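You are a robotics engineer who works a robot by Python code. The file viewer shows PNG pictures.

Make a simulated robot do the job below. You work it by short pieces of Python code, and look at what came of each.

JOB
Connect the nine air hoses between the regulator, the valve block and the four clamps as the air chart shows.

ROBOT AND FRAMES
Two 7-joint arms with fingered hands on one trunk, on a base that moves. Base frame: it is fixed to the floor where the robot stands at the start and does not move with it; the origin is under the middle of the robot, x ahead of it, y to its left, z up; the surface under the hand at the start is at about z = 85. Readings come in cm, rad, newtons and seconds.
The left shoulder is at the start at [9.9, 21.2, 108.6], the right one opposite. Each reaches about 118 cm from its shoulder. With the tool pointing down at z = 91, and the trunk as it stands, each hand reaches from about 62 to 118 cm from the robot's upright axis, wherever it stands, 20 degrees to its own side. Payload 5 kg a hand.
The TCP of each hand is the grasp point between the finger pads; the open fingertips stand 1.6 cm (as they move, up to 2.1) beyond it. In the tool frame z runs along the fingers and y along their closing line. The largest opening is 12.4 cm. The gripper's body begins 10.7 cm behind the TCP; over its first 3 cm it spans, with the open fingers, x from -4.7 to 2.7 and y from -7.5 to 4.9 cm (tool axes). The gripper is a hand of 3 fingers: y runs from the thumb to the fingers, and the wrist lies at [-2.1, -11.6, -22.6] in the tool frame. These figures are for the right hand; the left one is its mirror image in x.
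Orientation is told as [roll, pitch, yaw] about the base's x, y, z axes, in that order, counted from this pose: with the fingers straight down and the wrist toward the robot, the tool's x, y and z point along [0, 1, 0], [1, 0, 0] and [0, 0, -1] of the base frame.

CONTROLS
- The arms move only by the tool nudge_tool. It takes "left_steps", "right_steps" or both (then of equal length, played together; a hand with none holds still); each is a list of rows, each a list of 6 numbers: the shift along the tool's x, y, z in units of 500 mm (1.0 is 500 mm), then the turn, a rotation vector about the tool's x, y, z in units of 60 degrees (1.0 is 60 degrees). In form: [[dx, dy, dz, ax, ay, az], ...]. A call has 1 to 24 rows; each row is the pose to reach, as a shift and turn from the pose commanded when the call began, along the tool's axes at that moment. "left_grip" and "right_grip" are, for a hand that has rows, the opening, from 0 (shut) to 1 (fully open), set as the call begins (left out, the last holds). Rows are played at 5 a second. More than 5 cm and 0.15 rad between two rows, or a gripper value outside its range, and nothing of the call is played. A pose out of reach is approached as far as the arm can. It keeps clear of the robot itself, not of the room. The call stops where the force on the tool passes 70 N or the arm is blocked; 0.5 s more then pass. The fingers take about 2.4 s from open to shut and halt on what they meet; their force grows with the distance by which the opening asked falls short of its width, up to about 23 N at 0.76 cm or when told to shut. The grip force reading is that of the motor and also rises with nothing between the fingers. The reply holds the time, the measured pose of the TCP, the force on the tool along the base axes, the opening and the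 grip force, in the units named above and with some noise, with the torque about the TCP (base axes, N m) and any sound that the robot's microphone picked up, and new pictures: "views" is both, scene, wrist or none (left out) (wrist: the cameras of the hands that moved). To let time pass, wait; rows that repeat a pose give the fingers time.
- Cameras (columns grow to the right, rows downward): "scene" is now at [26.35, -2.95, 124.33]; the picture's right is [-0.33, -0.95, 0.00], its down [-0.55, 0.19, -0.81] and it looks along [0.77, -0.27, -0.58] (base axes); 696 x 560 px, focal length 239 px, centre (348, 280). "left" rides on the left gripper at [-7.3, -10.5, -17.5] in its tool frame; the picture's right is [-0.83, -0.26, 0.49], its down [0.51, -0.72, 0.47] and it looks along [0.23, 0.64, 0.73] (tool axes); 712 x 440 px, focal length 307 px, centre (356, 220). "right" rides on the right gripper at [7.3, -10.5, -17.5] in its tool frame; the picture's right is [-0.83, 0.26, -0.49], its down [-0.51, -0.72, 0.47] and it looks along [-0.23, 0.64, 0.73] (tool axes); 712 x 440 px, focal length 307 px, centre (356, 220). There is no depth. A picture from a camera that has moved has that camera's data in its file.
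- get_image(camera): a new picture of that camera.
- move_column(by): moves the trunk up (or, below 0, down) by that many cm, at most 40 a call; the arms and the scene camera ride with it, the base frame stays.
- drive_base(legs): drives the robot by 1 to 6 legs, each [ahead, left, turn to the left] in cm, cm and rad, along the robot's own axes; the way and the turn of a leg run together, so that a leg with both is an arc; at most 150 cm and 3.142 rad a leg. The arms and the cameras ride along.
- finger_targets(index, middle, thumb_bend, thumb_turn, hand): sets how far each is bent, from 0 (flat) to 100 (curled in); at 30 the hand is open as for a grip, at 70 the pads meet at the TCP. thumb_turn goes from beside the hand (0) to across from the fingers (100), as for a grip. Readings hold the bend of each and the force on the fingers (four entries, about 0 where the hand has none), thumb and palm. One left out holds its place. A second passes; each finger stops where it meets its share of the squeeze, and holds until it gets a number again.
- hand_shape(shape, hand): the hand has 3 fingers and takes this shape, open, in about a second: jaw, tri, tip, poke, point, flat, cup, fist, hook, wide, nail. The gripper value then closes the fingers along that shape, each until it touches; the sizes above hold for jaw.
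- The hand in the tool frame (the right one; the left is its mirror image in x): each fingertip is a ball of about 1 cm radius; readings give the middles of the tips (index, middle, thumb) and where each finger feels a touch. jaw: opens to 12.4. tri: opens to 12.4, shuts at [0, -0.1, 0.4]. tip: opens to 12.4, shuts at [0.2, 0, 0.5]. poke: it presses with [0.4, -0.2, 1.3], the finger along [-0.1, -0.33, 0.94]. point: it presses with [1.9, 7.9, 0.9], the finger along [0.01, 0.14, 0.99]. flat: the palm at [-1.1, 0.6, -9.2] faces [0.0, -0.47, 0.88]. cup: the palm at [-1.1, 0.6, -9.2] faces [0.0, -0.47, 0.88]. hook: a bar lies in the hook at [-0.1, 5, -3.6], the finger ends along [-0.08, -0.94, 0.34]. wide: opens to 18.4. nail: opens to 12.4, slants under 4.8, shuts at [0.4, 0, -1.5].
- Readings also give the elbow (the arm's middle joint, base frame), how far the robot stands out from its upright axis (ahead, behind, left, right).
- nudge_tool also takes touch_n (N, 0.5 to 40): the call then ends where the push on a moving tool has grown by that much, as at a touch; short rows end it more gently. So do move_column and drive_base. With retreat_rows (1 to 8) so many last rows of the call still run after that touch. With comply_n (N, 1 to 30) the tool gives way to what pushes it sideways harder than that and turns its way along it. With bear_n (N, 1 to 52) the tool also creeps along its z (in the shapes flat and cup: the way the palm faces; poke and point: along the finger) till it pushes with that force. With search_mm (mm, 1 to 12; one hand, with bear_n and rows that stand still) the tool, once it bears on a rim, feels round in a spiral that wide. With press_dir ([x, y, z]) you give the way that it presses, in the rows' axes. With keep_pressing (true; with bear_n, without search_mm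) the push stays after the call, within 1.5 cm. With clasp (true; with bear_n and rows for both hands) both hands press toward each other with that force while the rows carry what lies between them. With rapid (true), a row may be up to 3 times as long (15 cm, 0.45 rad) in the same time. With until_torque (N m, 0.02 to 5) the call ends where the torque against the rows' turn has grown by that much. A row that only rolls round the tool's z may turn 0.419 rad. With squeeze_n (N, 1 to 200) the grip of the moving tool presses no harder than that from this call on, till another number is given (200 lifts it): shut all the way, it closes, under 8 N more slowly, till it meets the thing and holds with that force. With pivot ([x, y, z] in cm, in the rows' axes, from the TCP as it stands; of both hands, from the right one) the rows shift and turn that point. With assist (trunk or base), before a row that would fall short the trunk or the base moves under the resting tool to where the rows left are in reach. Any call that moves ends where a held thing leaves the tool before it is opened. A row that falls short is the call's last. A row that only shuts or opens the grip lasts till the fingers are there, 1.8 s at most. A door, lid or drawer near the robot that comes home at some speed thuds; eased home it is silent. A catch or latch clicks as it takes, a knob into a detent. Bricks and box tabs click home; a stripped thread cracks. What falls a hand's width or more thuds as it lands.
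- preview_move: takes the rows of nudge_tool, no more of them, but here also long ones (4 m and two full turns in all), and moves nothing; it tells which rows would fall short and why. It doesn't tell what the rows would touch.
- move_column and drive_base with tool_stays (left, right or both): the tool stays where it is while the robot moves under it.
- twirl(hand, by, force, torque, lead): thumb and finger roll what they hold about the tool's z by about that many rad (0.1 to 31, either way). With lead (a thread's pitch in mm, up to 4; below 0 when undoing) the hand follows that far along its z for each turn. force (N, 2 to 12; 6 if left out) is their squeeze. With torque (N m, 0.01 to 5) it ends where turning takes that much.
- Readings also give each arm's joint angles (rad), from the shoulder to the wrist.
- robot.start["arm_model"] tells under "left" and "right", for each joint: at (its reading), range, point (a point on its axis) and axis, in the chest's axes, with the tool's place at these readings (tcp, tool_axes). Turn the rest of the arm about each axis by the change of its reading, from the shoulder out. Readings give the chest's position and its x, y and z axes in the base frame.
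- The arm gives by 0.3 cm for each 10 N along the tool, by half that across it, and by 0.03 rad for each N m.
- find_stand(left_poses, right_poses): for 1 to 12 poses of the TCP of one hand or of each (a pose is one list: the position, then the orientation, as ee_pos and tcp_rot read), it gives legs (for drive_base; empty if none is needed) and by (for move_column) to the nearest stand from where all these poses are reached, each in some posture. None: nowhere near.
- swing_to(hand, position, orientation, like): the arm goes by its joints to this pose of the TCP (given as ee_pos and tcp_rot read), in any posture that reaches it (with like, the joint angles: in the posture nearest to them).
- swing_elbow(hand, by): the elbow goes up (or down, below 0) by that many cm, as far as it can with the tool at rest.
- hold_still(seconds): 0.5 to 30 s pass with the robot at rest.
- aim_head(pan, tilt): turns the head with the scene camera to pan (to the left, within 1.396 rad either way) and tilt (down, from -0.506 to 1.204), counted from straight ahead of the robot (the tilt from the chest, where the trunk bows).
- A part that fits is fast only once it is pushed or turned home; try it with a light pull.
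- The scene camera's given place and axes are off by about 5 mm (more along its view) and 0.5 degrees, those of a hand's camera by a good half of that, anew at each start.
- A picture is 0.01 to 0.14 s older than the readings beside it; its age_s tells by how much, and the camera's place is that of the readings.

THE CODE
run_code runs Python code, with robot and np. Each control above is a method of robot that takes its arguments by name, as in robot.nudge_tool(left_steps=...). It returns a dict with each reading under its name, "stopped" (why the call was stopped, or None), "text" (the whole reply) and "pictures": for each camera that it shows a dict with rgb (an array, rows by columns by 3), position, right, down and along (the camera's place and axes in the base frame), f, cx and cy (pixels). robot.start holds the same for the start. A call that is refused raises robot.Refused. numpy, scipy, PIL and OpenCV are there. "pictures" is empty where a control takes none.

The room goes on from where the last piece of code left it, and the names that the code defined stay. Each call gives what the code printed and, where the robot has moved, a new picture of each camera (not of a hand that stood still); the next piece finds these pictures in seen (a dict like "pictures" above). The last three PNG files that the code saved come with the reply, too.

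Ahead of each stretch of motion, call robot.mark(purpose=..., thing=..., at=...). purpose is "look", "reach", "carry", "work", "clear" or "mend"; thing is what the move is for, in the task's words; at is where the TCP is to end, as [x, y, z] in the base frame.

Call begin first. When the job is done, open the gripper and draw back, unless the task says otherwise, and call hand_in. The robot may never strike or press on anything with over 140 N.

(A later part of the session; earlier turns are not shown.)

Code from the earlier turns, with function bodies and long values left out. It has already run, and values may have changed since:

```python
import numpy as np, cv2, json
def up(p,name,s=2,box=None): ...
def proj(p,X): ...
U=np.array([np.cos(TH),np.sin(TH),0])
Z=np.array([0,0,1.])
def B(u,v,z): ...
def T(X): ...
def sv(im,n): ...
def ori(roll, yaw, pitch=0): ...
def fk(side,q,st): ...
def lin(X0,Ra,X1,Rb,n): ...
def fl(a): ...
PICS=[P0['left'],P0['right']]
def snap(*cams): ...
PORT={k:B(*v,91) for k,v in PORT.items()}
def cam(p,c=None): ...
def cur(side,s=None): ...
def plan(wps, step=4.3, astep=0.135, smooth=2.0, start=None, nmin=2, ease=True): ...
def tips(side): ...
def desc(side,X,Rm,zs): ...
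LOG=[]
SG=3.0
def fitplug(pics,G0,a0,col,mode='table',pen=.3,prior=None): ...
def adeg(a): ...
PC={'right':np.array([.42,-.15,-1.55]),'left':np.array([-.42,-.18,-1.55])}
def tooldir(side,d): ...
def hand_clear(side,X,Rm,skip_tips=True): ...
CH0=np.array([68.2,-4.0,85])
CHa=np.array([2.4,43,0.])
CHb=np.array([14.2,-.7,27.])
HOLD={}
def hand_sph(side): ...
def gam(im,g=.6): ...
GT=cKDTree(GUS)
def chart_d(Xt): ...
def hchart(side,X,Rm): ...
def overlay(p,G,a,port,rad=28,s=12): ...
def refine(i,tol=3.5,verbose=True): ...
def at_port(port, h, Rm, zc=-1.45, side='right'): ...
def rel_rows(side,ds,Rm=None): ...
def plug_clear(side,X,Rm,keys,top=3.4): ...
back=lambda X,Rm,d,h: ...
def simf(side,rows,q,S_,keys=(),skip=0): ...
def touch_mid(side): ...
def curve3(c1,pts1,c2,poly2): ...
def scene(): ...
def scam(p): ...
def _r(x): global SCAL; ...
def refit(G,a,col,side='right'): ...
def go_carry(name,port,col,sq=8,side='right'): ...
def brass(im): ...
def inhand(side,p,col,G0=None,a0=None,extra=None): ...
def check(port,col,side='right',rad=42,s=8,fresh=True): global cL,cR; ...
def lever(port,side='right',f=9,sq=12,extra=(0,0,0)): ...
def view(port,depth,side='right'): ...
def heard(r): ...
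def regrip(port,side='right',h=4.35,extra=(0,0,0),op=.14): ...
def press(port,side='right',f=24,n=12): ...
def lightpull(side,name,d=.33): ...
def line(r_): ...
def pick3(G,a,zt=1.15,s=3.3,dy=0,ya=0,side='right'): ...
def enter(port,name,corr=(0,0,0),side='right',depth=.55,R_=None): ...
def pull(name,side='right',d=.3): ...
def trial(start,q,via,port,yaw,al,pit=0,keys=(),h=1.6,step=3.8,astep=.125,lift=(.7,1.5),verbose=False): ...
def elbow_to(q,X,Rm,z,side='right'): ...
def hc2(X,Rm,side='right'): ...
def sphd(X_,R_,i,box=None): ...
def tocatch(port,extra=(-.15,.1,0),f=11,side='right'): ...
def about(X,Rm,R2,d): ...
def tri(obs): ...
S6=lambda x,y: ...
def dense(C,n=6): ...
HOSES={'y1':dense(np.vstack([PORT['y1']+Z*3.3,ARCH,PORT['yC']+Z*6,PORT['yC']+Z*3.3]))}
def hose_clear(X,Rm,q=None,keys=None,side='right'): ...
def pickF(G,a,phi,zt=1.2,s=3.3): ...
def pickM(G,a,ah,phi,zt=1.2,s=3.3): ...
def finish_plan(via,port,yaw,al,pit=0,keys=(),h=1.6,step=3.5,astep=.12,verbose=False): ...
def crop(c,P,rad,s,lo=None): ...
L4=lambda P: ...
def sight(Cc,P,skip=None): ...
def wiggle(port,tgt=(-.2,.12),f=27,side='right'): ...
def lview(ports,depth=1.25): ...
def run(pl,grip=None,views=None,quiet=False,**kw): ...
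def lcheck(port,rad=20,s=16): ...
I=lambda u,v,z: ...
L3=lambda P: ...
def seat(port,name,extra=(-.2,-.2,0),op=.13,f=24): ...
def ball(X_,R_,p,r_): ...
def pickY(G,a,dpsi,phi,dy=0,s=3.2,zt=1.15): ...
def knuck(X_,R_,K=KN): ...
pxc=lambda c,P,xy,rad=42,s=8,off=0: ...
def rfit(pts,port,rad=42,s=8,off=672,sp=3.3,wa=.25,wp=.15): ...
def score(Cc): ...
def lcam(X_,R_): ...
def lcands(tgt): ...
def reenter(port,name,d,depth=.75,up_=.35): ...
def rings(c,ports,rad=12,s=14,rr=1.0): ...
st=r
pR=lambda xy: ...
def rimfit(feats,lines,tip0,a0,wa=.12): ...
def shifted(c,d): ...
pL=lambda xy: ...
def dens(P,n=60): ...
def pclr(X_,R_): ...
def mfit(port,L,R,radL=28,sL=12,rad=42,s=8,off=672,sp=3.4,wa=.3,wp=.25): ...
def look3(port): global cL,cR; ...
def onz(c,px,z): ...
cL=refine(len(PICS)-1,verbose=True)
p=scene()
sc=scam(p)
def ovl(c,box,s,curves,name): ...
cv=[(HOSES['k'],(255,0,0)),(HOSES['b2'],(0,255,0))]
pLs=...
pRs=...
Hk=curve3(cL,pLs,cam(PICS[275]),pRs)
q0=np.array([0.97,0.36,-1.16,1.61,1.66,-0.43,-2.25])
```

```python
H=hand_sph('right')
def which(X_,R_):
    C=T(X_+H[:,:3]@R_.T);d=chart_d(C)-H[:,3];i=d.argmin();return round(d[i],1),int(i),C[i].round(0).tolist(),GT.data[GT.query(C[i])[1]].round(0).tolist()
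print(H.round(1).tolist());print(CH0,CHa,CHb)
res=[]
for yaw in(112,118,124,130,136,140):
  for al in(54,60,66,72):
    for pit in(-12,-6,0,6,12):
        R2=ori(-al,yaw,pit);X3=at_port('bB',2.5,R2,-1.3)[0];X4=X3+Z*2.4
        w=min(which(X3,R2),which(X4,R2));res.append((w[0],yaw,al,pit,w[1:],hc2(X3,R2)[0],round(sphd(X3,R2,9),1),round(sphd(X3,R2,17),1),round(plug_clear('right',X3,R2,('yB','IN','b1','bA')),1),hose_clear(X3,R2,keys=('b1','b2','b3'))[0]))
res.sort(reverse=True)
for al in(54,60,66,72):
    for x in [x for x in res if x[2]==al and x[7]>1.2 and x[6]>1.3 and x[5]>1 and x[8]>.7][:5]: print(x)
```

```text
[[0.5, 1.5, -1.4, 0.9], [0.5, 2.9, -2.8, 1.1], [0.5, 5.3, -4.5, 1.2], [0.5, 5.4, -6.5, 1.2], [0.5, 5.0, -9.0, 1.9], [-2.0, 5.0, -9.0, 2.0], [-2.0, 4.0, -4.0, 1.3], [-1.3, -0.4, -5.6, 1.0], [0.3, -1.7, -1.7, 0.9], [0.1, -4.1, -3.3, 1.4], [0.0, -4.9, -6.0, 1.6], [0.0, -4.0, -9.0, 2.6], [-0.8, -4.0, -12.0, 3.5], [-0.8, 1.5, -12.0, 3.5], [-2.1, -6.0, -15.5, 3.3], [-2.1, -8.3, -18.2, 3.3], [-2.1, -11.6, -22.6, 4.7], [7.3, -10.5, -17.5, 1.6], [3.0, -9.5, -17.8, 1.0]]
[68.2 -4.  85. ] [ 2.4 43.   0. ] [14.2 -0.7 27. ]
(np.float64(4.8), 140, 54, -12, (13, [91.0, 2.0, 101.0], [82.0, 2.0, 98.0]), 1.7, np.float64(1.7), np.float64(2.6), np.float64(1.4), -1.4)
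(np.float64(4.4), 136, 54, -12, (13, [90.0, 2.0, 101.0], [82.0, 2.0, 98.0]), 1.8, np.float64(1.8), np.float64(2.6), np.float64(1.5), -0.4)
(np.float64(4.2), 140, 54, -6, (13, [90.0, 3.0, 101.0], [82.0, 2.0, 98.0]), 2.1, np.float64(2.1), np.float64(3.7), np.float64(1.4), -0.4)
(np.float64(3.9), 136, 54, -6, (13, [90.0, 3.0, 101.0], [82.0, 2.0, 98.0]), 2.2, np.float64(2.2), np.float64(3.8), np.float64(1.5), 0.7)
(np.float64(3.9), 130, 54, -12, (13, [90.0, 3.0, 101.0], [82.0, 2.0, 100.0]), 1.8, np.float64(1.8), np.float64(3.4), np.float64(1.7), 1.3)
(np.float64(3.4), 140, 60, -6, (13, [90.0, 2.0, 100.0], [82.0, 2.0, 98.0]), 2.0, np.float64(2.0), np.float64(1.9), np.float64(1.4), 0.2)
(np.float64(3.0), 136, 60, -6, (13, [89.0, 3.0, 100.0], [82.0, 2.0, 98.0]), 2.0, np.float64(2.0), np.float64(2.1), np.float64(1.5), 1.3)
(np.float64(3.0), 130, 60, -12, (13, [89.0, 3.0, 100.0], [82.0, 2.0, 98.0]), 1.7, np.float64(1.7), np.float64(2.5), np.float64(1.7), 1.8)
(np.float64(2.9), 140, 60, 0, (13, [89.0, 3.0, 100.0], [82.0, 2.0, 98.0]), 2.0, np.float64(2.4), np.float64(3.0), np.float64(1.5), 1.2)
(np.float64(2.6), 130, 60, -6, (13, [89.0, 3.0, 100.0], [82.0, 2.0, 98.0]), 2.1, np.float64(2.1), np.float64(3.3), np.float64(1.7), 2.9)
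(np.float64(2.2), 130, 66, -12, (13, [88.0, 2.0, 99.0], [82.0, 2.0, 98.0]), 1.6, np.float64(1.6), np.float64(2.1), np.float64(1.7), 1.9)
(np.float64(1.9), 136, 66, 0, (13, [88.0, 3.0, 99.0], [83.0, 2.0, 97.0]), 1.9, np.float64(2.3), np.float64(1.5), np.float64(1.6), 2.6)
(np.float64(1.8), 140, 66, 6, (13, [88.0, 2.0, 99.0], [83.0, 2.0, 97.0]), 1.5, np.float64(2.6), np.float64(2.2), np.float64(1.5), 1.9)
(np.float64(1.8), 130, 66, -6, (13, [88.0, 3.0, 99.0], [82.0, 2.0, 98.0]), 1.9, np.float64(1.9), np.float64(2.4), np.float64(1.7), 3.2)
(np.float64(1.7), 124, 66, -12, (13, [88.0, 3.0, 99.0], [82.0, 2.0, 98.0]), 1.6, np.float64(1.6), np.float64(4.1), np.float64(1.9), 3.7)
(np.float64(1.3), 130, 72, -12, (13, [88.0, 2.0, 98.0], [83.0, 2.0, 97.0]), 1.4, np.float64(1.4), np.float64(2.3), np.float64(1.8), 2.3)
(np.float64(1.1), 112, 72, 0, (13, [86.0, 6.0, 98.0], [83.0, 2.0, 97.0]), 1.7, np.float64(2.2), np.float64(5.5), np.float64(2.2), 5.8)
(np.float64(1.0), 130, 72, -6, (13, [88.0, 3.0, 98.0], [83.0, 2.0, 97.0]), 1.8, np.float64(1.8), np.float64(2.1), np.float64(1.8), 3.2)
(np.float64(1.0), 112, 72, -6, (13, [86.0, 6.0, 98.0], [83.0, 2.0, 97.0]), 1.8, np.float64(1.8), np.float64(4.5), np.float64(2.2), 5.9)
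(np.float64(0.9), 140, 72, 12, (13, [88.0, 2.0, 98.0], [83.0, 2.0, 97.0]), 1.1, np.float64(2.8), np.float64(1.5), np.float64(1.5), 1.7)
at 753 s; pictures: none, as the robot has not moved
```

```python
Gp=np.array([B(*x) for x in GT.data]);crn=np.array([B(*(CH0+CHa*i+CHb*j)) for i in np.linspace(0,1,30) for j in(0,1)]+[B(*(CH0+CHb*j)) for j in np.linspace(0,1,30)])
ims=[]
for i in(256,265,275):
    c=cam(PICS[i]);im=gam(c['rgb']).copy()
    for P,col in[(Gp[::3],(255,0,0)),(crn,(0,255,0))]:
        P=P[(P-c['position'])@c['along']>2]
        for x in proj(c,P): cv2.circle(im,(int(round(x[0])),int(round(x[1]))),1,col,-1)
    ims.append(im[:260,180:712])
sv(np.vstack(ims),'a.png')
def pclr(X_,R_): return hchart('right',X_,R_)-1.3,hose_clear(X_,R_,keys=('b1','b2','b3','y1','y2','y3','y4'))[0]+.5,hand_clear('right',X_,R_)[0],plug_clear('right',X_,R_,('bA','yB','IN','b1','b2','b3'))+.5
for v in(-16,-10,-5,0,4,8):
    for z in(99,102,105,108,111):
        best=[]
        for u in np.arange(88,99,1.):
            for al in(40,50,60,68):
                for yaw in(115,125,132,140):
                    X_,R_=B(u,v,z),ori(-al,yaw,-4);c_=pclr(X_,R_);best.append((round(float(min(c_)),1),float(u),al,yaw))
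        best.sort(reverse=True);print(v,z,best[:3])
```

```text
-16 99 [(8.3, 88.0, 68, 132), (8.3, 88.0, 68, 125), (8.3, 88.0, 60, 132)]
-16 102 [(8.5, 88.0, 68, 140), (8.4, 88.0, 68, 132), (8.4, 88.0, 60, 140)]
-16 105 [(8.8, 88.0, 68, 140), (8.5, 88.0, 60, 140), (8.4, 89.0, 68, 140)]
-16 108 [(8.7, 89.0, 68, 140), (8.6, 88.0, 68, 140), (8.4, 89.0, 60, 140)]
-16 111 [(8.9, 88.0, 68, 140), (8.8, 90.0, 68, 140), (8.8, 90.0, 60, 140)]
-10 99 [(5.1, 89.0, 68, 140), (4.6, 89.0, 60, 140), (4.5, 88.0, 68, 140)]
-10 102 [(4.7, 90.0, 68, 140), (4.5, 90.0, 60, 140), (4.4, 91.0, 68, 140)]
-10 105 [(4.7, 92.0, 68, 140), (4.5, 92.0, 60, 140), (4.3, 91.0, 68, 140)]
-10 108 [(5.0, 95.0, 40, 132), (4.8, 95.0, 50, 132), (4.8, 95.0, 40, 140)]
-10 111 [(6.7, 97.0, 40, 115), (6.5, 96.0, 40, 132), (6.4, 96.0, 40, 125)]
-5 99 [(2.3, 93.0, 50, 132), (2.3, 92.0, 68, 140), (2.2, 94.0, 68, 125)]
-5 102 [(2.2, 95.0, 60, 125), (2.1, 95.0, 68, 125), (2.1, 95.0, 50, 125)]
-5 105 [(2.7, 96.0, 40, 115), (2.4, 96.0, 40, 125), (2.4, 95.0, 40, 140)]
-5 108 [(3.7, 97.0, 40, 115), (3.7, 96.0, 40, 140), (3.5, 97.0, 40, 125)]
-5 111 [(5.8, 97.0, 40, 115), (5.6, 97.0, 40, 125), (5.5, 97.0, 40, 132)]
0 99 [(2.4, 96.0, 40, 115), (2.2, 95.0, 40, 125), (2.2, 94.0, 60, 140)]
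0 102 [(1.9, 96.0, 40, 125), (1.9, 96.0, 40, 115), (1.9, 95.0, 40, 132)]
0 105 [(2.4, 96.0, 40, 115), (2.2, 96.0, 40, 125), (2.0, 97.0, 40, 115)]
0 108 [(3.4, 97.0, 40, 115), (3.2, 96.0, 40, 125), (3.2, 96.0, 40, 115)]
0 111 [(5.0, 96.0, 40, 132), (5.0, 96.0, 40, 125), (5.0, 96.0, 40, 115)]
4 99 [(3.5, 98.0, 50, 115), (3.5, 98.0, 40, 115), (3.3, 97.0, 50, 125)]
4 102 [(2.7, 97.0, 40, 115), (2.6, 98.0, 68, 125), (2.6, 98.0, 40, 115)]
4 105 [(2.8, 97.0, 40, 115), (2.3, 98.0, 50, 115), (2.3, 96.0, 40, 132)]
4 108 [(3.1, 97.0, 40, 115), (3.0, 96.0, 40, 125), (3.0, 96.0, 40, 115)]
4 111 [(4.9, 97.0, 40, 115), (4.9, 96.0, 40, 115), (4.8, 96.0, 40, 132)]
8 99 [(3.5, 97.0, 50, 132), (3.5, 97.0, 40, 125), (3.3, 96.0, 50, 140)]
8 102 [(3.2, 98.0, 40, 115), (3.1, 98.0, 68, 132), (3.1, 97.0, 68, 140)]
8 105 [(2.9, 97.0, 40, 115), (2.3, 97.0, 50, 132), (2.3, 97.0, 40, 125)]
8 108 [(3.3, 97.0, 40, 115), (2.9, 96.0, 40, 132), (2.8, 96.0, 40, 125)]
8 111 [(5.0, 97.0, 40, 115), (4.7, 96.0, 40, 132), (4.7, 96.0, 40, 125)]
at 753 s; pictures: a.png
```

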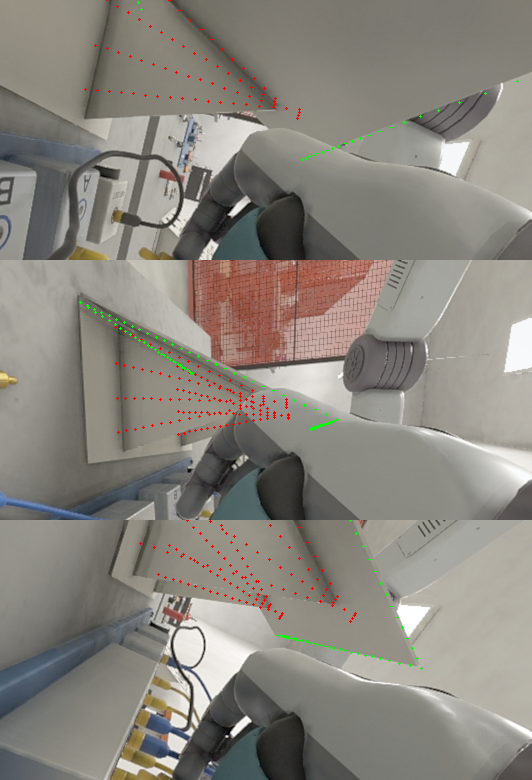

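```python
a0=B(0.03,1,0);a0/=np.linalg.norm(a0)
G,a,ov,s=fitplug([cam(PICS[273])],B(78.2,-18.1,85.75),a0,'b');print(T(G),adeg(a),s)
X,Rm=cur('right');q=np.array(st['right_joint angles'])
def pickR(G,a,roll,zt,s=3.3,dy=0):
    o=ori(roll,adeg(a)-90);P=G-a*(s-SG)+o[:,1]*dy;return P-o@np.array([PC['right'][0],PC['right'][1],-zt]),o
pk=pickR(G,a,14,1.25);hv=(pk[0]+Z*4.6,pk[1]);print(T(pk[0]),PC)
W=[back(X,Rm,1.5,.4),back(X,Rm,4.5,2.2),(B(86,-36,100),ori(-42,85)),(B(81,-26,96),ori(-5,35)),hv]
plh=plan({'right':W},step=3.8,astep=.13);s_=simf('right',plh['right'],q,st,('yD','bC'),skip=2);print(s_,min(hose_clear(*x,keys=('b1','b3','y1','y3','y4')) for x in plh['right'][1:]))
s2=simf('right',[pk],s_['q'],st);print(s2,hand_clear('right',*pk))
HOLD['right']=(pk[1].T@(G-pk[0]),pk[1].T@a);print(HOLD['right'])
viaB=[(B(82,-21,97),ori(-6,50)),(B(89,-17,105),ori(-33,100)),(B(95,-8,109),ori(-42,124)),(B(96.3,2,108),ori(-42,124)),(B(97.2,7.5,103.5),ori(-48,128))]
pl,s3=trial(pk,s2['q'],viaB,'bB',131,64,-5,keys=('IN','yB','bA','b1'),h=1.7);print(min(hose_clear(*x,keys=('b1','b2','b3','y1','y2','y4')) for x in pl['right']),T(pl['right'][-1][1]@HOLD['right'][1]))
```

```text
[ 78.16 -17.99  85.75] 93.29345272761198 3.3413844108581543
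[ 78.34 -18.38  84.44] {'right': array([ 0.42, -0.15, -1.55]), 'left': array([-0.42, -0.18, -1.55])}
{'q': array([ 0.1 ,  0.39, -0.21,  2.32,  0.34, -1.41,  0.49]), 'mg': np.float64(0.19), 'cl': array([13.9, 23.6, 16.9]), 'dq': np.float64(0.33), 'bad': 0, 'hb': 5.9, 'pc': np.float64(8.2), 'n': 23, 'elb': array([ 31., -44.,  91.])} (2.4, 0)
{'q': array([ 0.05,  0.39, -0.23,  2.25,  0.31, -1.29,  0.47]), 'mg': np.float64(0.26), 'cl': array([13.2, 22.8, 42.2]), 'dq': np.float64(0.11), 'bad': 0, 'hb': 1.3, 'pc': 9, 'n': 1, 'elb': array([ 29., -44.,  91.])} (1.3, 1, 16)
(array([ 0.71, -0.15, -1.18]), array([0.97, 0.  , 0.24]))
{'q': array([ 0.69,  0.3 , -0.64,  1.67,  1.47, -0.96, -2.15]), 'mg': np.float64(0.19), 'cl': array([ 3.2,  8. , 28.4]), 'dq': np.float64(0.19), 'bad': 0, 'hb': 3.8, 'pc': np.float64(1.5), 'n': 31, 'elb': array([ 56., -38.,  96.])} | seated hb 1.8 pc 1.0 cl [ 2.7  9.3 47.4] hchart 3.2
(1.6, 8) [-0.21 -0.07 -0.97]
at 753 s; pictures: none, as the robot has not moved
```

```python
robot.mark(purpose='clear',thing='blue hose 3 at clamp D',at=fl(W[1][0]))
r=run({'right':[(X,Rm)]*2+plh['right'][:3]},grip={'right':.14},quiet=True)
robot.mark(purpose='reach',thing='blue hose 4 (valve 4 to clamp B), left plug',at=fl(pk[0]))
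r=run({'right':plh['right'][3:]},grip={'right':.18})
G,a=refit(G,a,'b');up(scene(),'c.png',4,(200,260,540,440))
```

```text
r t=760.1 tcp [ 78.15 -18.48  89.16] F [-0.8 -0.2  0.2] gap 2.05 grip 0.1 q [ 0.11  0.45 -0.25  2.33  0.35 -1.39  0.55] clr [13.8 24.  39.5]
pic 287 right
plug [ 78.04 -17.93  85.75] dir 98.7 score 0.89
at 760 s; pictures: scene, right, a.png, c.png
```

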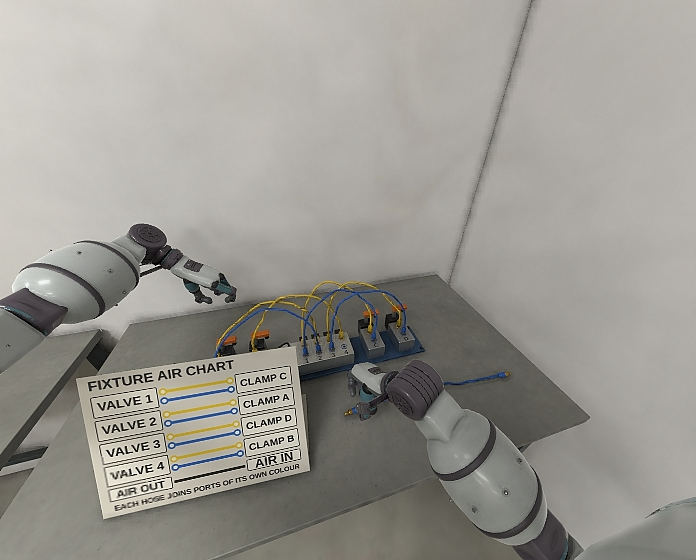

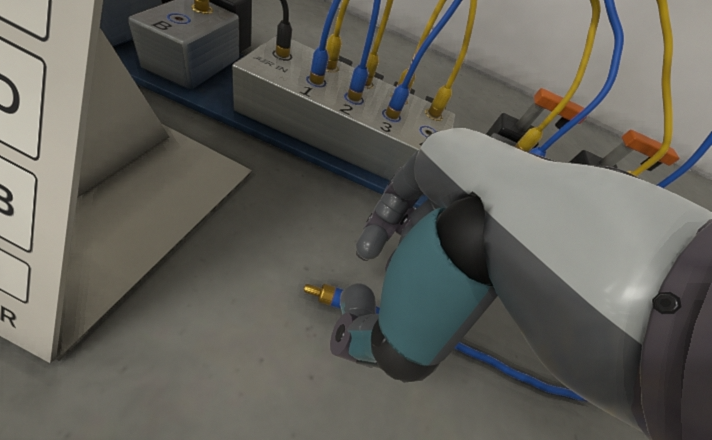

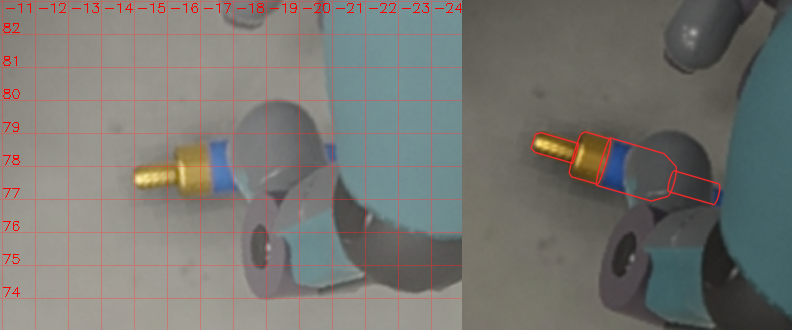

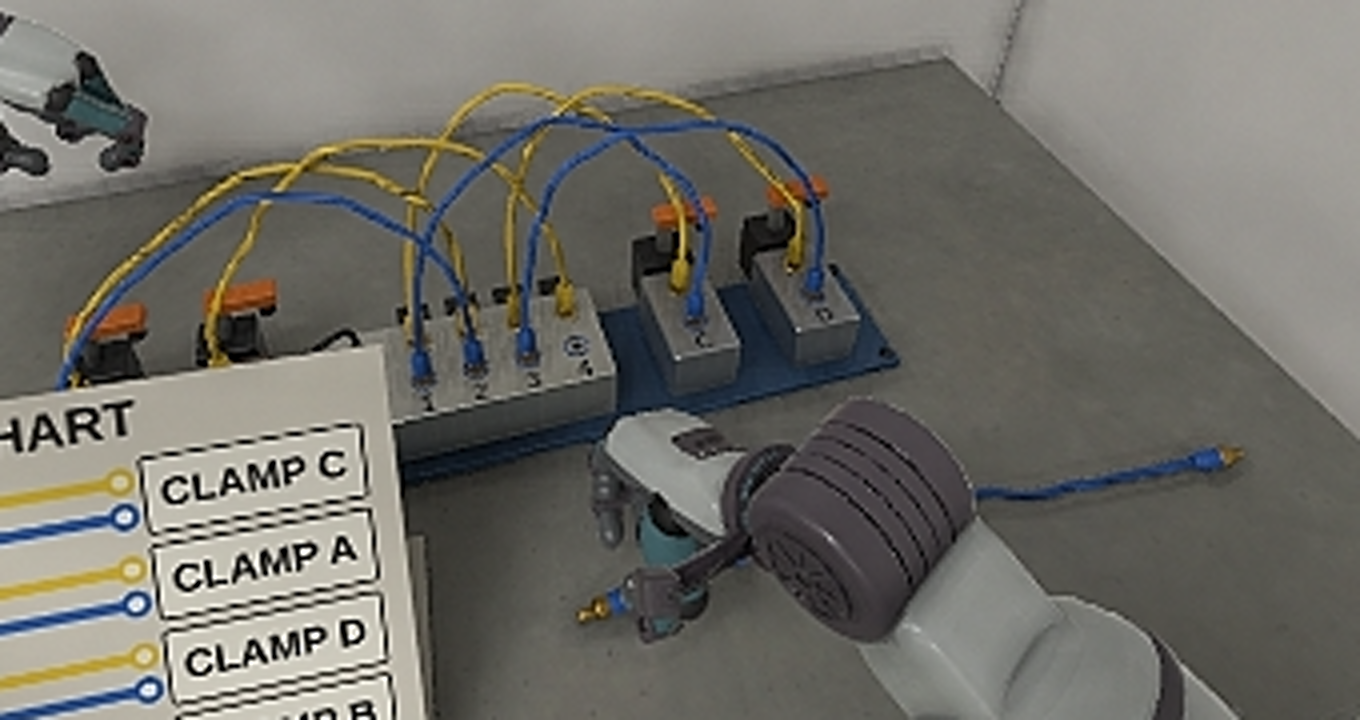

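```python
a=B(np.cos(np.radians(97)),np.sin(np.radians(97)),0);pk=pickR(G,a,14,1.25)
run({'right':desc('right',pk[0],pk[1],[87.7,86.2,85.2,84.75,84.6,84.6])},bear_n=3,press_dir=tooldir('right',-Z),quiet=True);print('down',T(cur('right')[0]),st['right_wrist_force'],st.get('right_touch'))
X,Rm=cur('right');print(Rm.T@(G-X))
r=run({'right':[cur('right')]*5},grip={'right':0},bear_n=3,press_dir=tooldir('right',-Z),squeeze_n=5);tips('right')
snap('right');X,Rm=cur('right');cR=cam(PICS[-1]);G2,a2,ov,s=fitplug([cR],G,a,'b');HOLD['right']=(Rm.T@(G2-X),Rm.T@a2);print(HOLD['right']);sv(ov,'a.png')
```

```text
down [ 78.11 -18.26  84.41] [-1.4, -0.6, 6.0] [[-0.15, 1.44, -0.61], None, [-0.21, -1.46, -0.73]]
[ 0.65 -0.02 -1.22]
  > ['right_mean force: [-0.64, -0.03, 2.64]', 'right_touch: [[0.6, 0.64, -1.32], -, [0.27, -0.81, -1.29]]']
r t=763.3 tcp [ 78.28 -18.23  84.4 ] F [-0.4 -0.3  1.3] gap 1.06 grip 3.5 q [ 0.07  0.46 -0.27  2.24  0.38 -1.26  0.48] clr [13.7 23.3 39. ]
right tips [ 0.65  1.47 -1.51] [ 0.33 -1.7  -1.7 ] world [ 79.71 -17.8   86.02] [ 76.61 -18.52  86.13] ff [2.8, 0.1, 0.1, 0.0, 3.5, 0.1]
pic 288 right
(array([ 0.71, -0.2 , -1.21]), array([ 0.97, -0.04,  0.24]))
at 763 s; pictures: scene, right, a.png
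```

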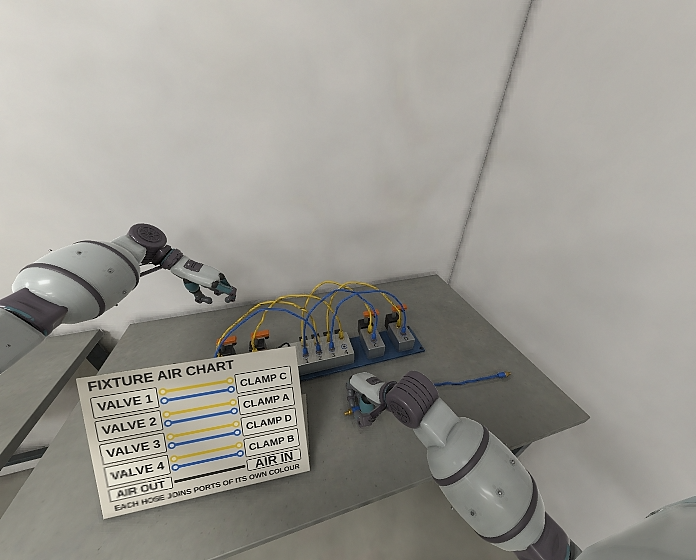

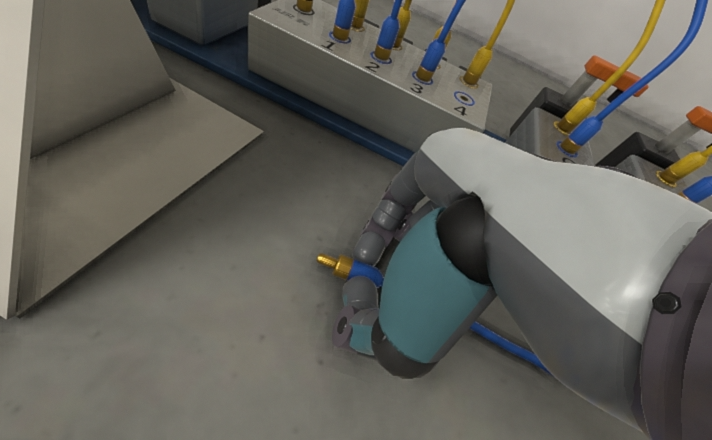

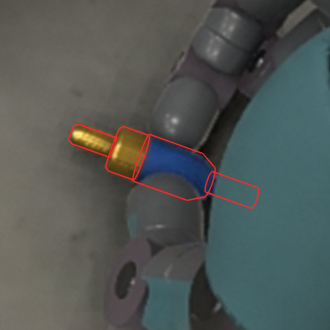

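```python
q=np.array(st['right_joint angles'])
pl,s3=trial(cur('right'),q,viaB,'bB',131,64,-5,keys=('IN','yB','bA','b1'),h=1.7);rows=pl['right'];print([T(x[0]).round(1).tolist() for x in rows[-6:]])
robot.mark(purpose='carry',thing='blue hose 4 to clamp B blue port',at=fl(rows[-1][0]))
r=run({'right':rows[:3]},grip={'right':0},squeeze_n=11)
if st['right_grip_force']>8 and touch_mid('right')[2]>-1.52 and s3['cl'][0]>2.5 and not s3['bad']:
    rest=rows[3:-4]
    r=run({'right':rest[:24]})
    if len(rest)>24 and not r['stopped']: r=run({'right':rest[24:]})
    look3('bB');up(scene(),'c.png',4,(200,260,540,440))
```

```text
{'q': array([ 0.7 ,  0.32, -0.67,  1.67,  1.49, -0.93, -2.14]), 'mg': np.float64(0.2), 'cl': array([ 3.2,  8. , 27.2]), 'dq': np.float64(0.19), 'bad': 0, 'hb': 3.8, 'pc': np.float64(1.5), 'n': 31, 'elb': array([ 57., -39.,  97.])} | seated hb 1.8 pc 1.0 cl [ 2.6  9.4 46.7] hchart 3.2
[[96.6, 4.1, 106.2], [97.0, 6.6, 103.9], [97.2, 8.1, 101.4], [97.3, 8.9, 98.7], [97.4, 9.3, 96.6], [97.4, 9.4, 95.8]]
  > ['right_touch: [[0.55, 0.61, -1.25], -, [0.2, -0.8, -1.39]]']
r t=764.4 tcp [ 78.29 -18.25  86.68] F [-0.3  0.4 -0.2] gap 0.96 grip 5.4 q [ 0.1   0.47 -0.26  2.28  0.39 -1.31  0.5 ] clr [14.  23.7 38.7]
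at 764 s; pictures: scene, right
```

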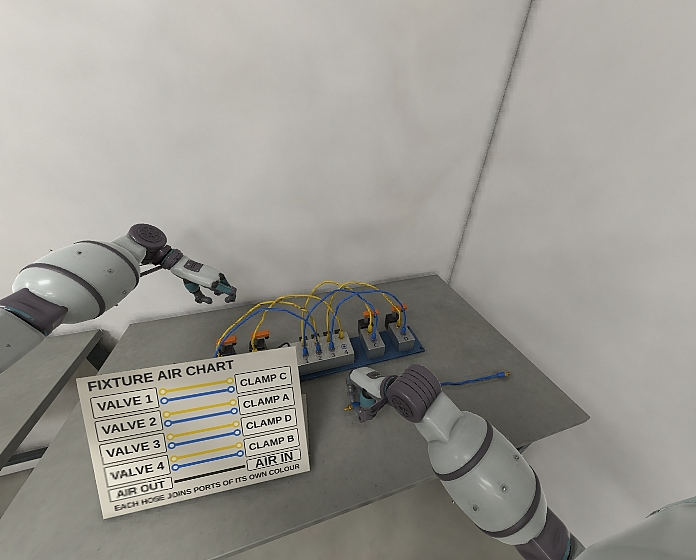

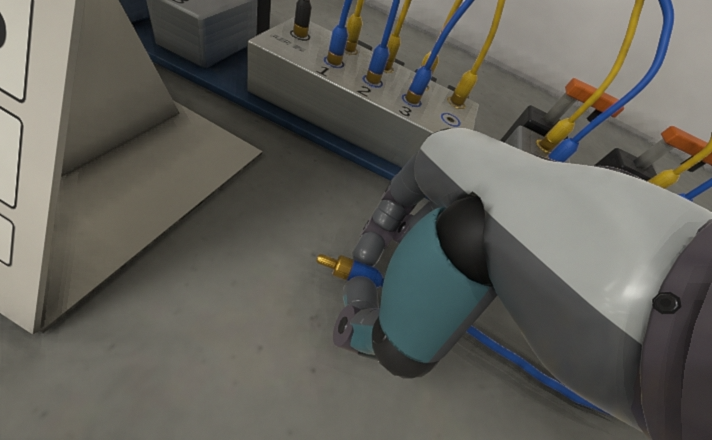

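```python
print(LOG[-1][2]['text'][-300:]);print([l for l in LOG[-2][2]['text'].split('\n') if 'squeez' in l or 'grip' in l])
r=run(rel_rows('right',[Z*0]*2),grip={'right':0},squeeze_n=14);tips('right')
```

```text
s z of: [1.571, -4.189]
trunk travel left (down, up): [-54.3, 2.1]
robot x, y, heading: [30.67, 0.3, 0.172]
stands out: [90.1, 26.0, 54.5, 50.5]
chest position: [30.82, 0.25, 136.42]
chest axes: [[0.9655, 0.1632, -0.203], [-0.1666, 0.986, 0.0], [0.2002, 0.0338, 0.9792]]
head pan, tilt: [-0.248, 0.6]
['left_grip_force: 0.2', 'right_grip_force: 3.5']
  > ['right_mean force: [0.25, -0.08, -0.39]', 'right_touch: [[0.46, 0.61, -1.23], -, [0.31, -0.88, -1.4]]']
r t=765.1 tcp [ 78.29 -18.25  86.66] F [ 0.2  0.1 -0.3] gap 0.74 grip 6.4 q [ 0.1   0.47 -0.26  2.28  0.39 -1.31  0.5 ] clr [14.  23.7 38.7]
right tips [ 0.59  1.33 -1.41] [ 0.24 -1.73 -1.6 ] world [ 79.58 -17.87  88.17] [ 76.59 -18.61  88.27] ff [5.6, 0.0, 0.1, 0.0, 5.7, 0.0]
at 765 s; pictures: scene
```

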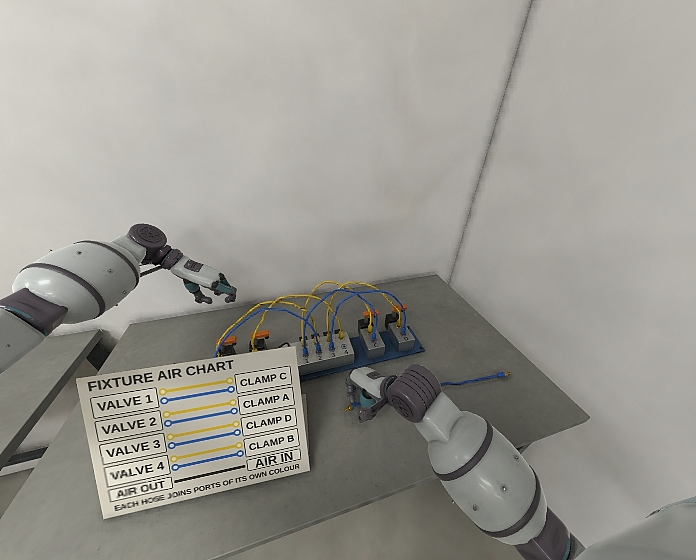

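```python
r=run(rel_rows('right',[Z*0]*2),grip={'right':0},squeeze_n=23);tips('right')
snap('right');X,Rm=cur('right');g,aa=HOLD['right'];sv(overlay(cam(PICS[-1]),X+Rm@g,Rm@aa,PORT['bB'],42,8),'a.png')
```

```text
> ['right_mean force: [-0.18, -0.12, 0.0]', 'right_touch: [[0.46, 0.58, -1.31], -, [0.29, -0.83, -1.36]]']
r t=765.8 tcp [ 78.28 -18.25  86.65] F [ 0.4 -0.5 -0.7] gap 0.75 grip 10.6 q [ 0.1   0.47 -0.26  2.28  0.39 -1.31  0.5 ] clr [13.9 23.7 38.8]
right tips [ 0.59  1.33 -1.41] [ 0.28 -1.59 -1.72] world [ 79.57 -17.87  88.16] [ 76.72 -18.58  88.39] ff [9.0, 0.1, 0.0, 0.1, 9.2, 0.0]
pic 289 right
at 766 s; pictures: scene, a.png
```

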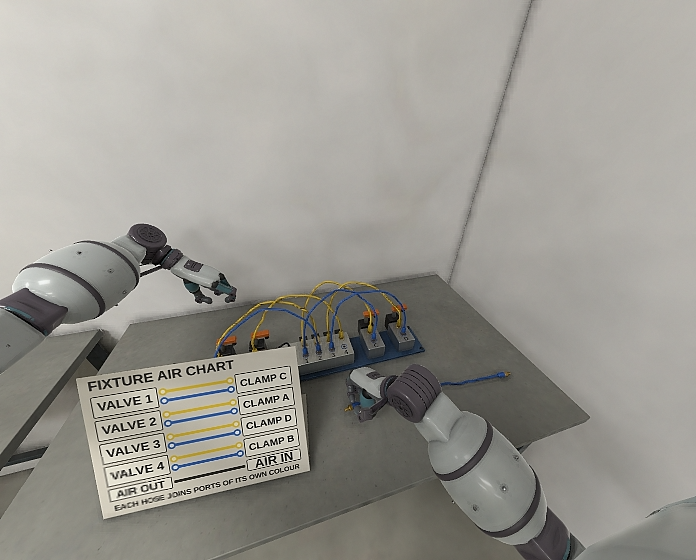

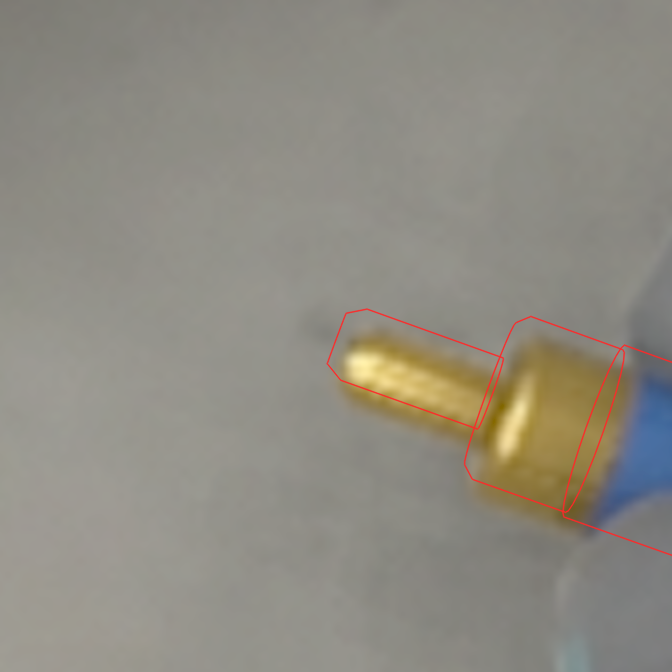

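```python
HOLD['right']=(g+np.array([-.08,-.1,.12]),aa)
rest=rows[3:-4]
r=run({'right':rest[:24]})
if len(rest)>24 and not r['stopped']: r=run({'right':rest[24:]})
look3('bB');up(scene(),'c.png',4,(200,260,540,440))
```

```text
> ['right_touch: [[0.66, 0.63, -1.33], -, [0.29, -0.82, -1.34]]']
r t=771.1 tcp [ 96.98   6.84 104.02] F [ 0.3 -0.8 -0.4] gap 0.63 grip 23.1 q [ 0.91  0.36 -0.73  1.79  1.32 -1.17 -1.63] clr [ 3.1  9.  44.6]
pic 290 left
pic 291 right
model tip-port [-0.75 -3.13 10.61] [-0.35 -0.32 -0.88]
at 771 s; pictures: scene, right, a.png, b.png, c.png
```

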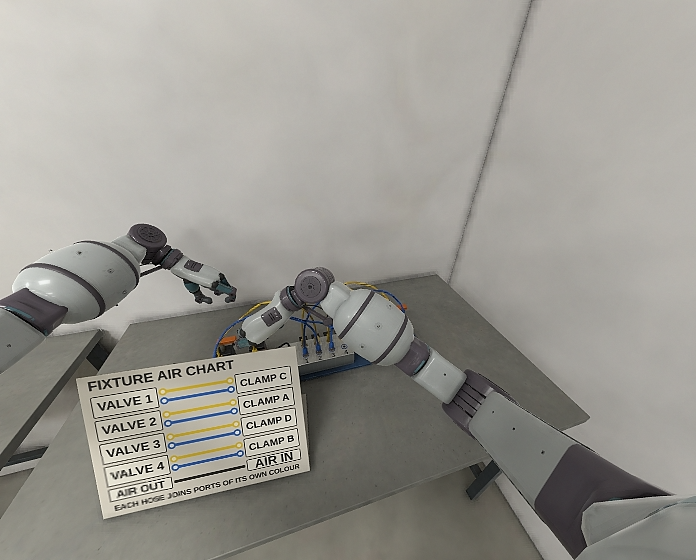

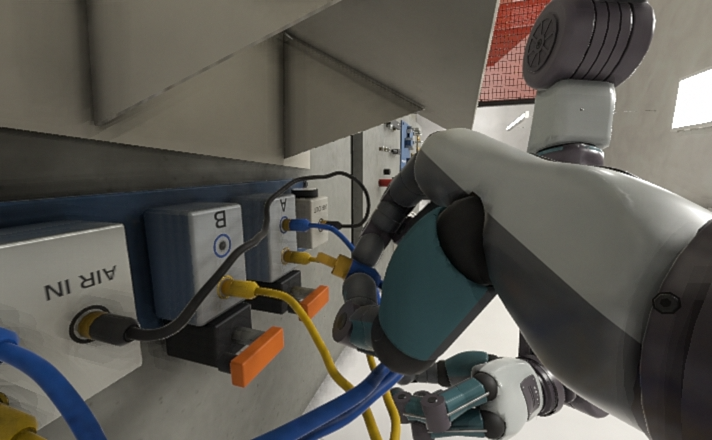

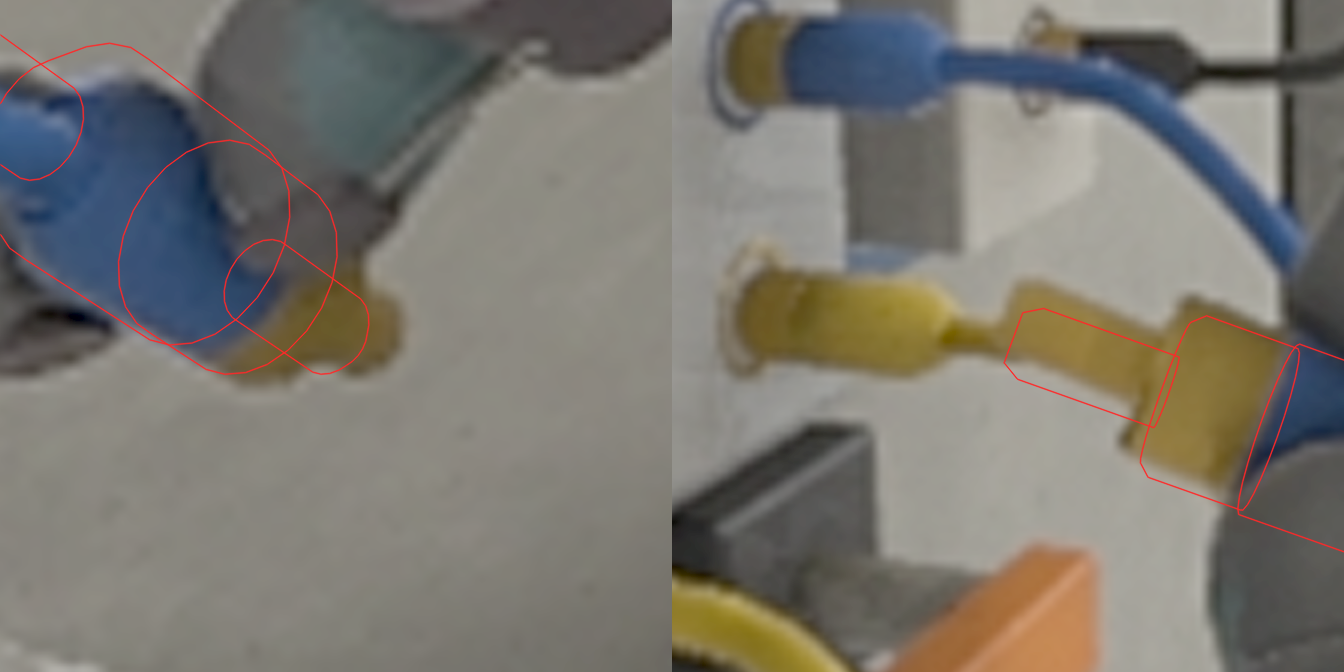

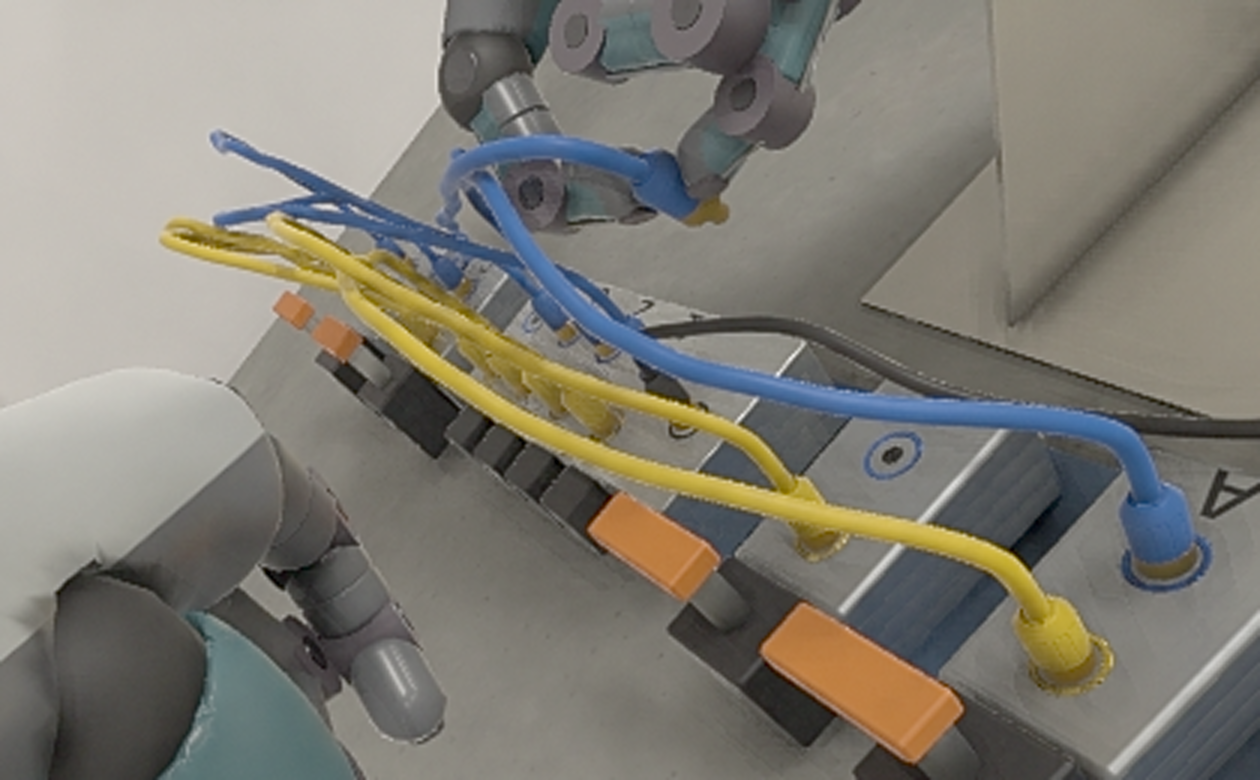

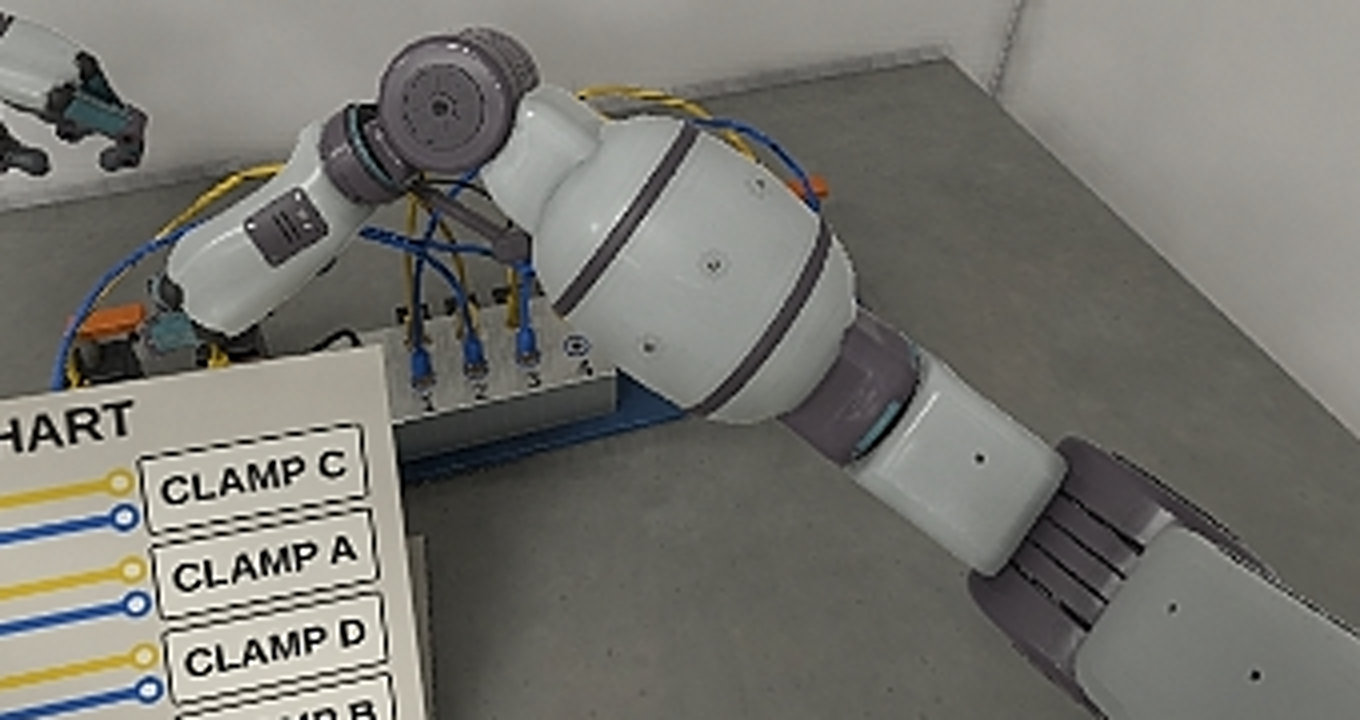

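```python
mfit('bB',[((368,338),0),((45,160),4.5)],[((1020,313),0),((1155,368),1.3),((1210,390),1.85)],wp=.3)
g,aa=HOLD['right'];R1=ori(-56,130,-3);X1=PORT['bB']+B(.9,.2,6)-R1@(g+aa*SG)
pl=finish_plan([(X1,R1)],'bB',131,64,-5,keys=('IN','yB','bA','b1'),step=2.4,astep=.1,h=1.6)
print([ (T(x[0]+x[1]@(g+aa*SG)).round(1).tolist(),round(hchart('right',*x),1)) for x in pl['right']])
```

```text
cost 4.4 tool tip [ 3.61 -0.16 -0.33] a [0.98 0.02 0.21]
tip-port [-0.93 -2.94 10.52] [-0.41 -0.29 -0.87]
{'q': array([ 0.7 ,  0.32, -0.67,  1.67,  1.49, -0.94, -2.14]), 'mg': np.float64(0.72), 'cl': array([ 3.3,  7.8, 45.3]), 'dq': np.float64(0.12), 'bad': 0, 'hb': 3.8, 'pc': np.float64(1.6), 'n': 7, 'elb': array([ 57., -39.,  97.])} hose (0.0, 10) | seated (2.0, 9, 5) pc 1.1 cl [ 2.   9.6 46.6] [ 0.67  0.32 -0.67  1.66  1.5  -0.93 -2.19] tilt 15
[([95.1, 5.4, 101.2], np.float64(3.2)), ([95.6, 6.2, 100.0], np.float64(3.6)), ([96.2, 7.3, 98.2], np.float64(4.5)), ([96.4, 8.0, 96.3], np.float64(5.4)), ([96.1, 8.1, 94.4], np.float64(4.3)), ([95.9, 8.0, 93.1], np.float64(3.5)), ([95.9, 8.0, 92.6], np.float64(3.3))]
at 771 s; pictures: a.png
```

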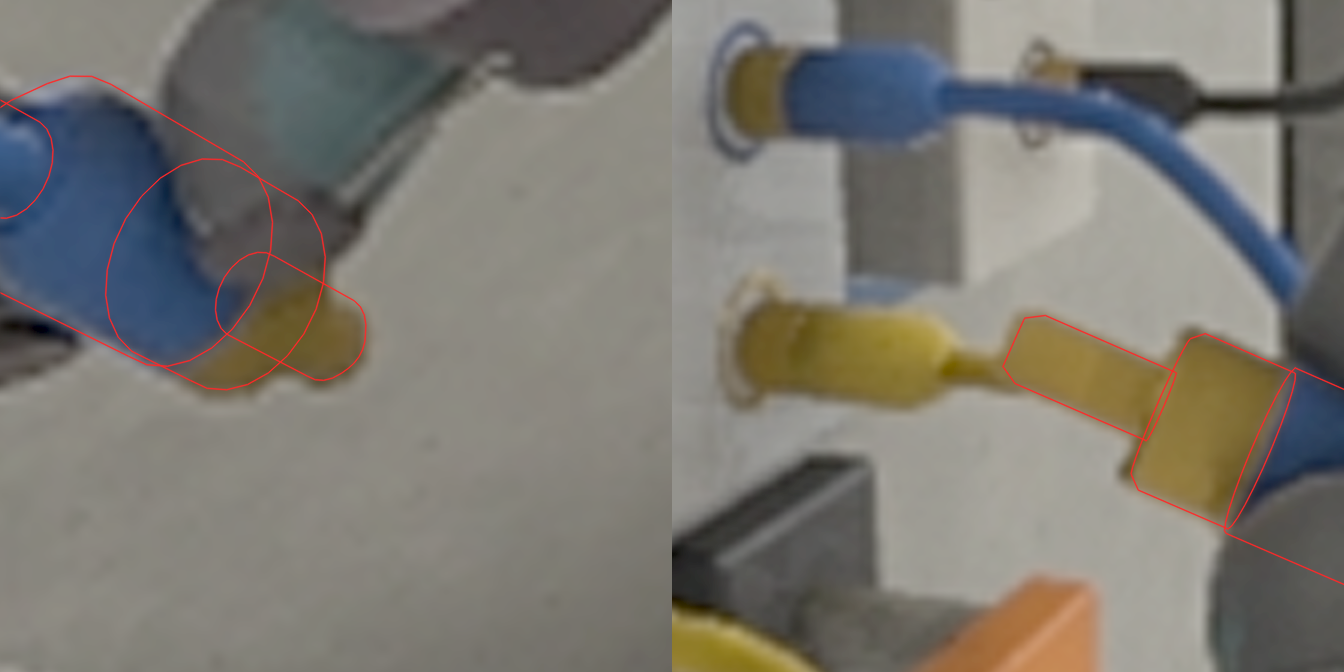

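```python
pl=finish_plan([(X1,R1)],'bB',133,66,-3,keys=('IN','yB','bA','b1'),step=2.4,astep=.1,h=1.6)
RI=pl['right'][-1][1];X3=at_port('bB',2.5,RI,-1.2)[0];print(which(X3,RI),sphd(X3,RI,17),hose_clear(X3,RI,keys=('b1','b2','b3')))
robot.mark(purpose='carry',thing='blue hose 4 to clamp B blue port',at=fl(pl['right'][-1][0]))
r=run({'right':pl['right'][:3]},grip={'right':0},squeeze_n=14,quiet=True)
r=run({'right':pl['right'][3:]},touch_n=8);look3('bB')
```

```text
{'q': array([ 0.7 ,  0.32, -0.67,  1.67,  1.51, -0.95, -2.22]), 'mg': np.float64(0.72), 'cl': array([ 2.9,  7.8, 45.4]), 'dq': np.float64(0.14), 'bad': 0, 'hb': 3.4, 'pc': np.float64(1.7), 'n': 7, 'elb': array([ 57., -39.,  97.])} hose (0.1, 10) | seated (1.8, 17, 0) pc 1.2 cl [ 1.8  9.8 46.5] [ 0.67  0.32 -0.67  1.65  1.52 -0.94 -2.27] tilt 12
(np.float64(1.8), 13, [88.0, 3.0, 99.0], [82.0, 2.0, 98.0]) 1.8590652249442132 (2.9, 16)
  > ['right_touch: [[0.56, 0.51, -1.16], -, [0.18, -0.78, -1.45]]']
r t=775.1 tcp [96.95  9.19 95.73] F [-0.3 -0.8 -0.6] gap 0.53 grip 6.3 q [ 0.7   0.33 -0.67  1.68  1.5  -0.95 -2.2 ] clr [ 2.8  9.3 46.3]
pic 292 left
pic 293 right
model tip-port [-0.23 -0.05  1.52] [-0.2  -0.09 -0.98]
at 775 s; pictures: scene, right, a.png, b.png
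```

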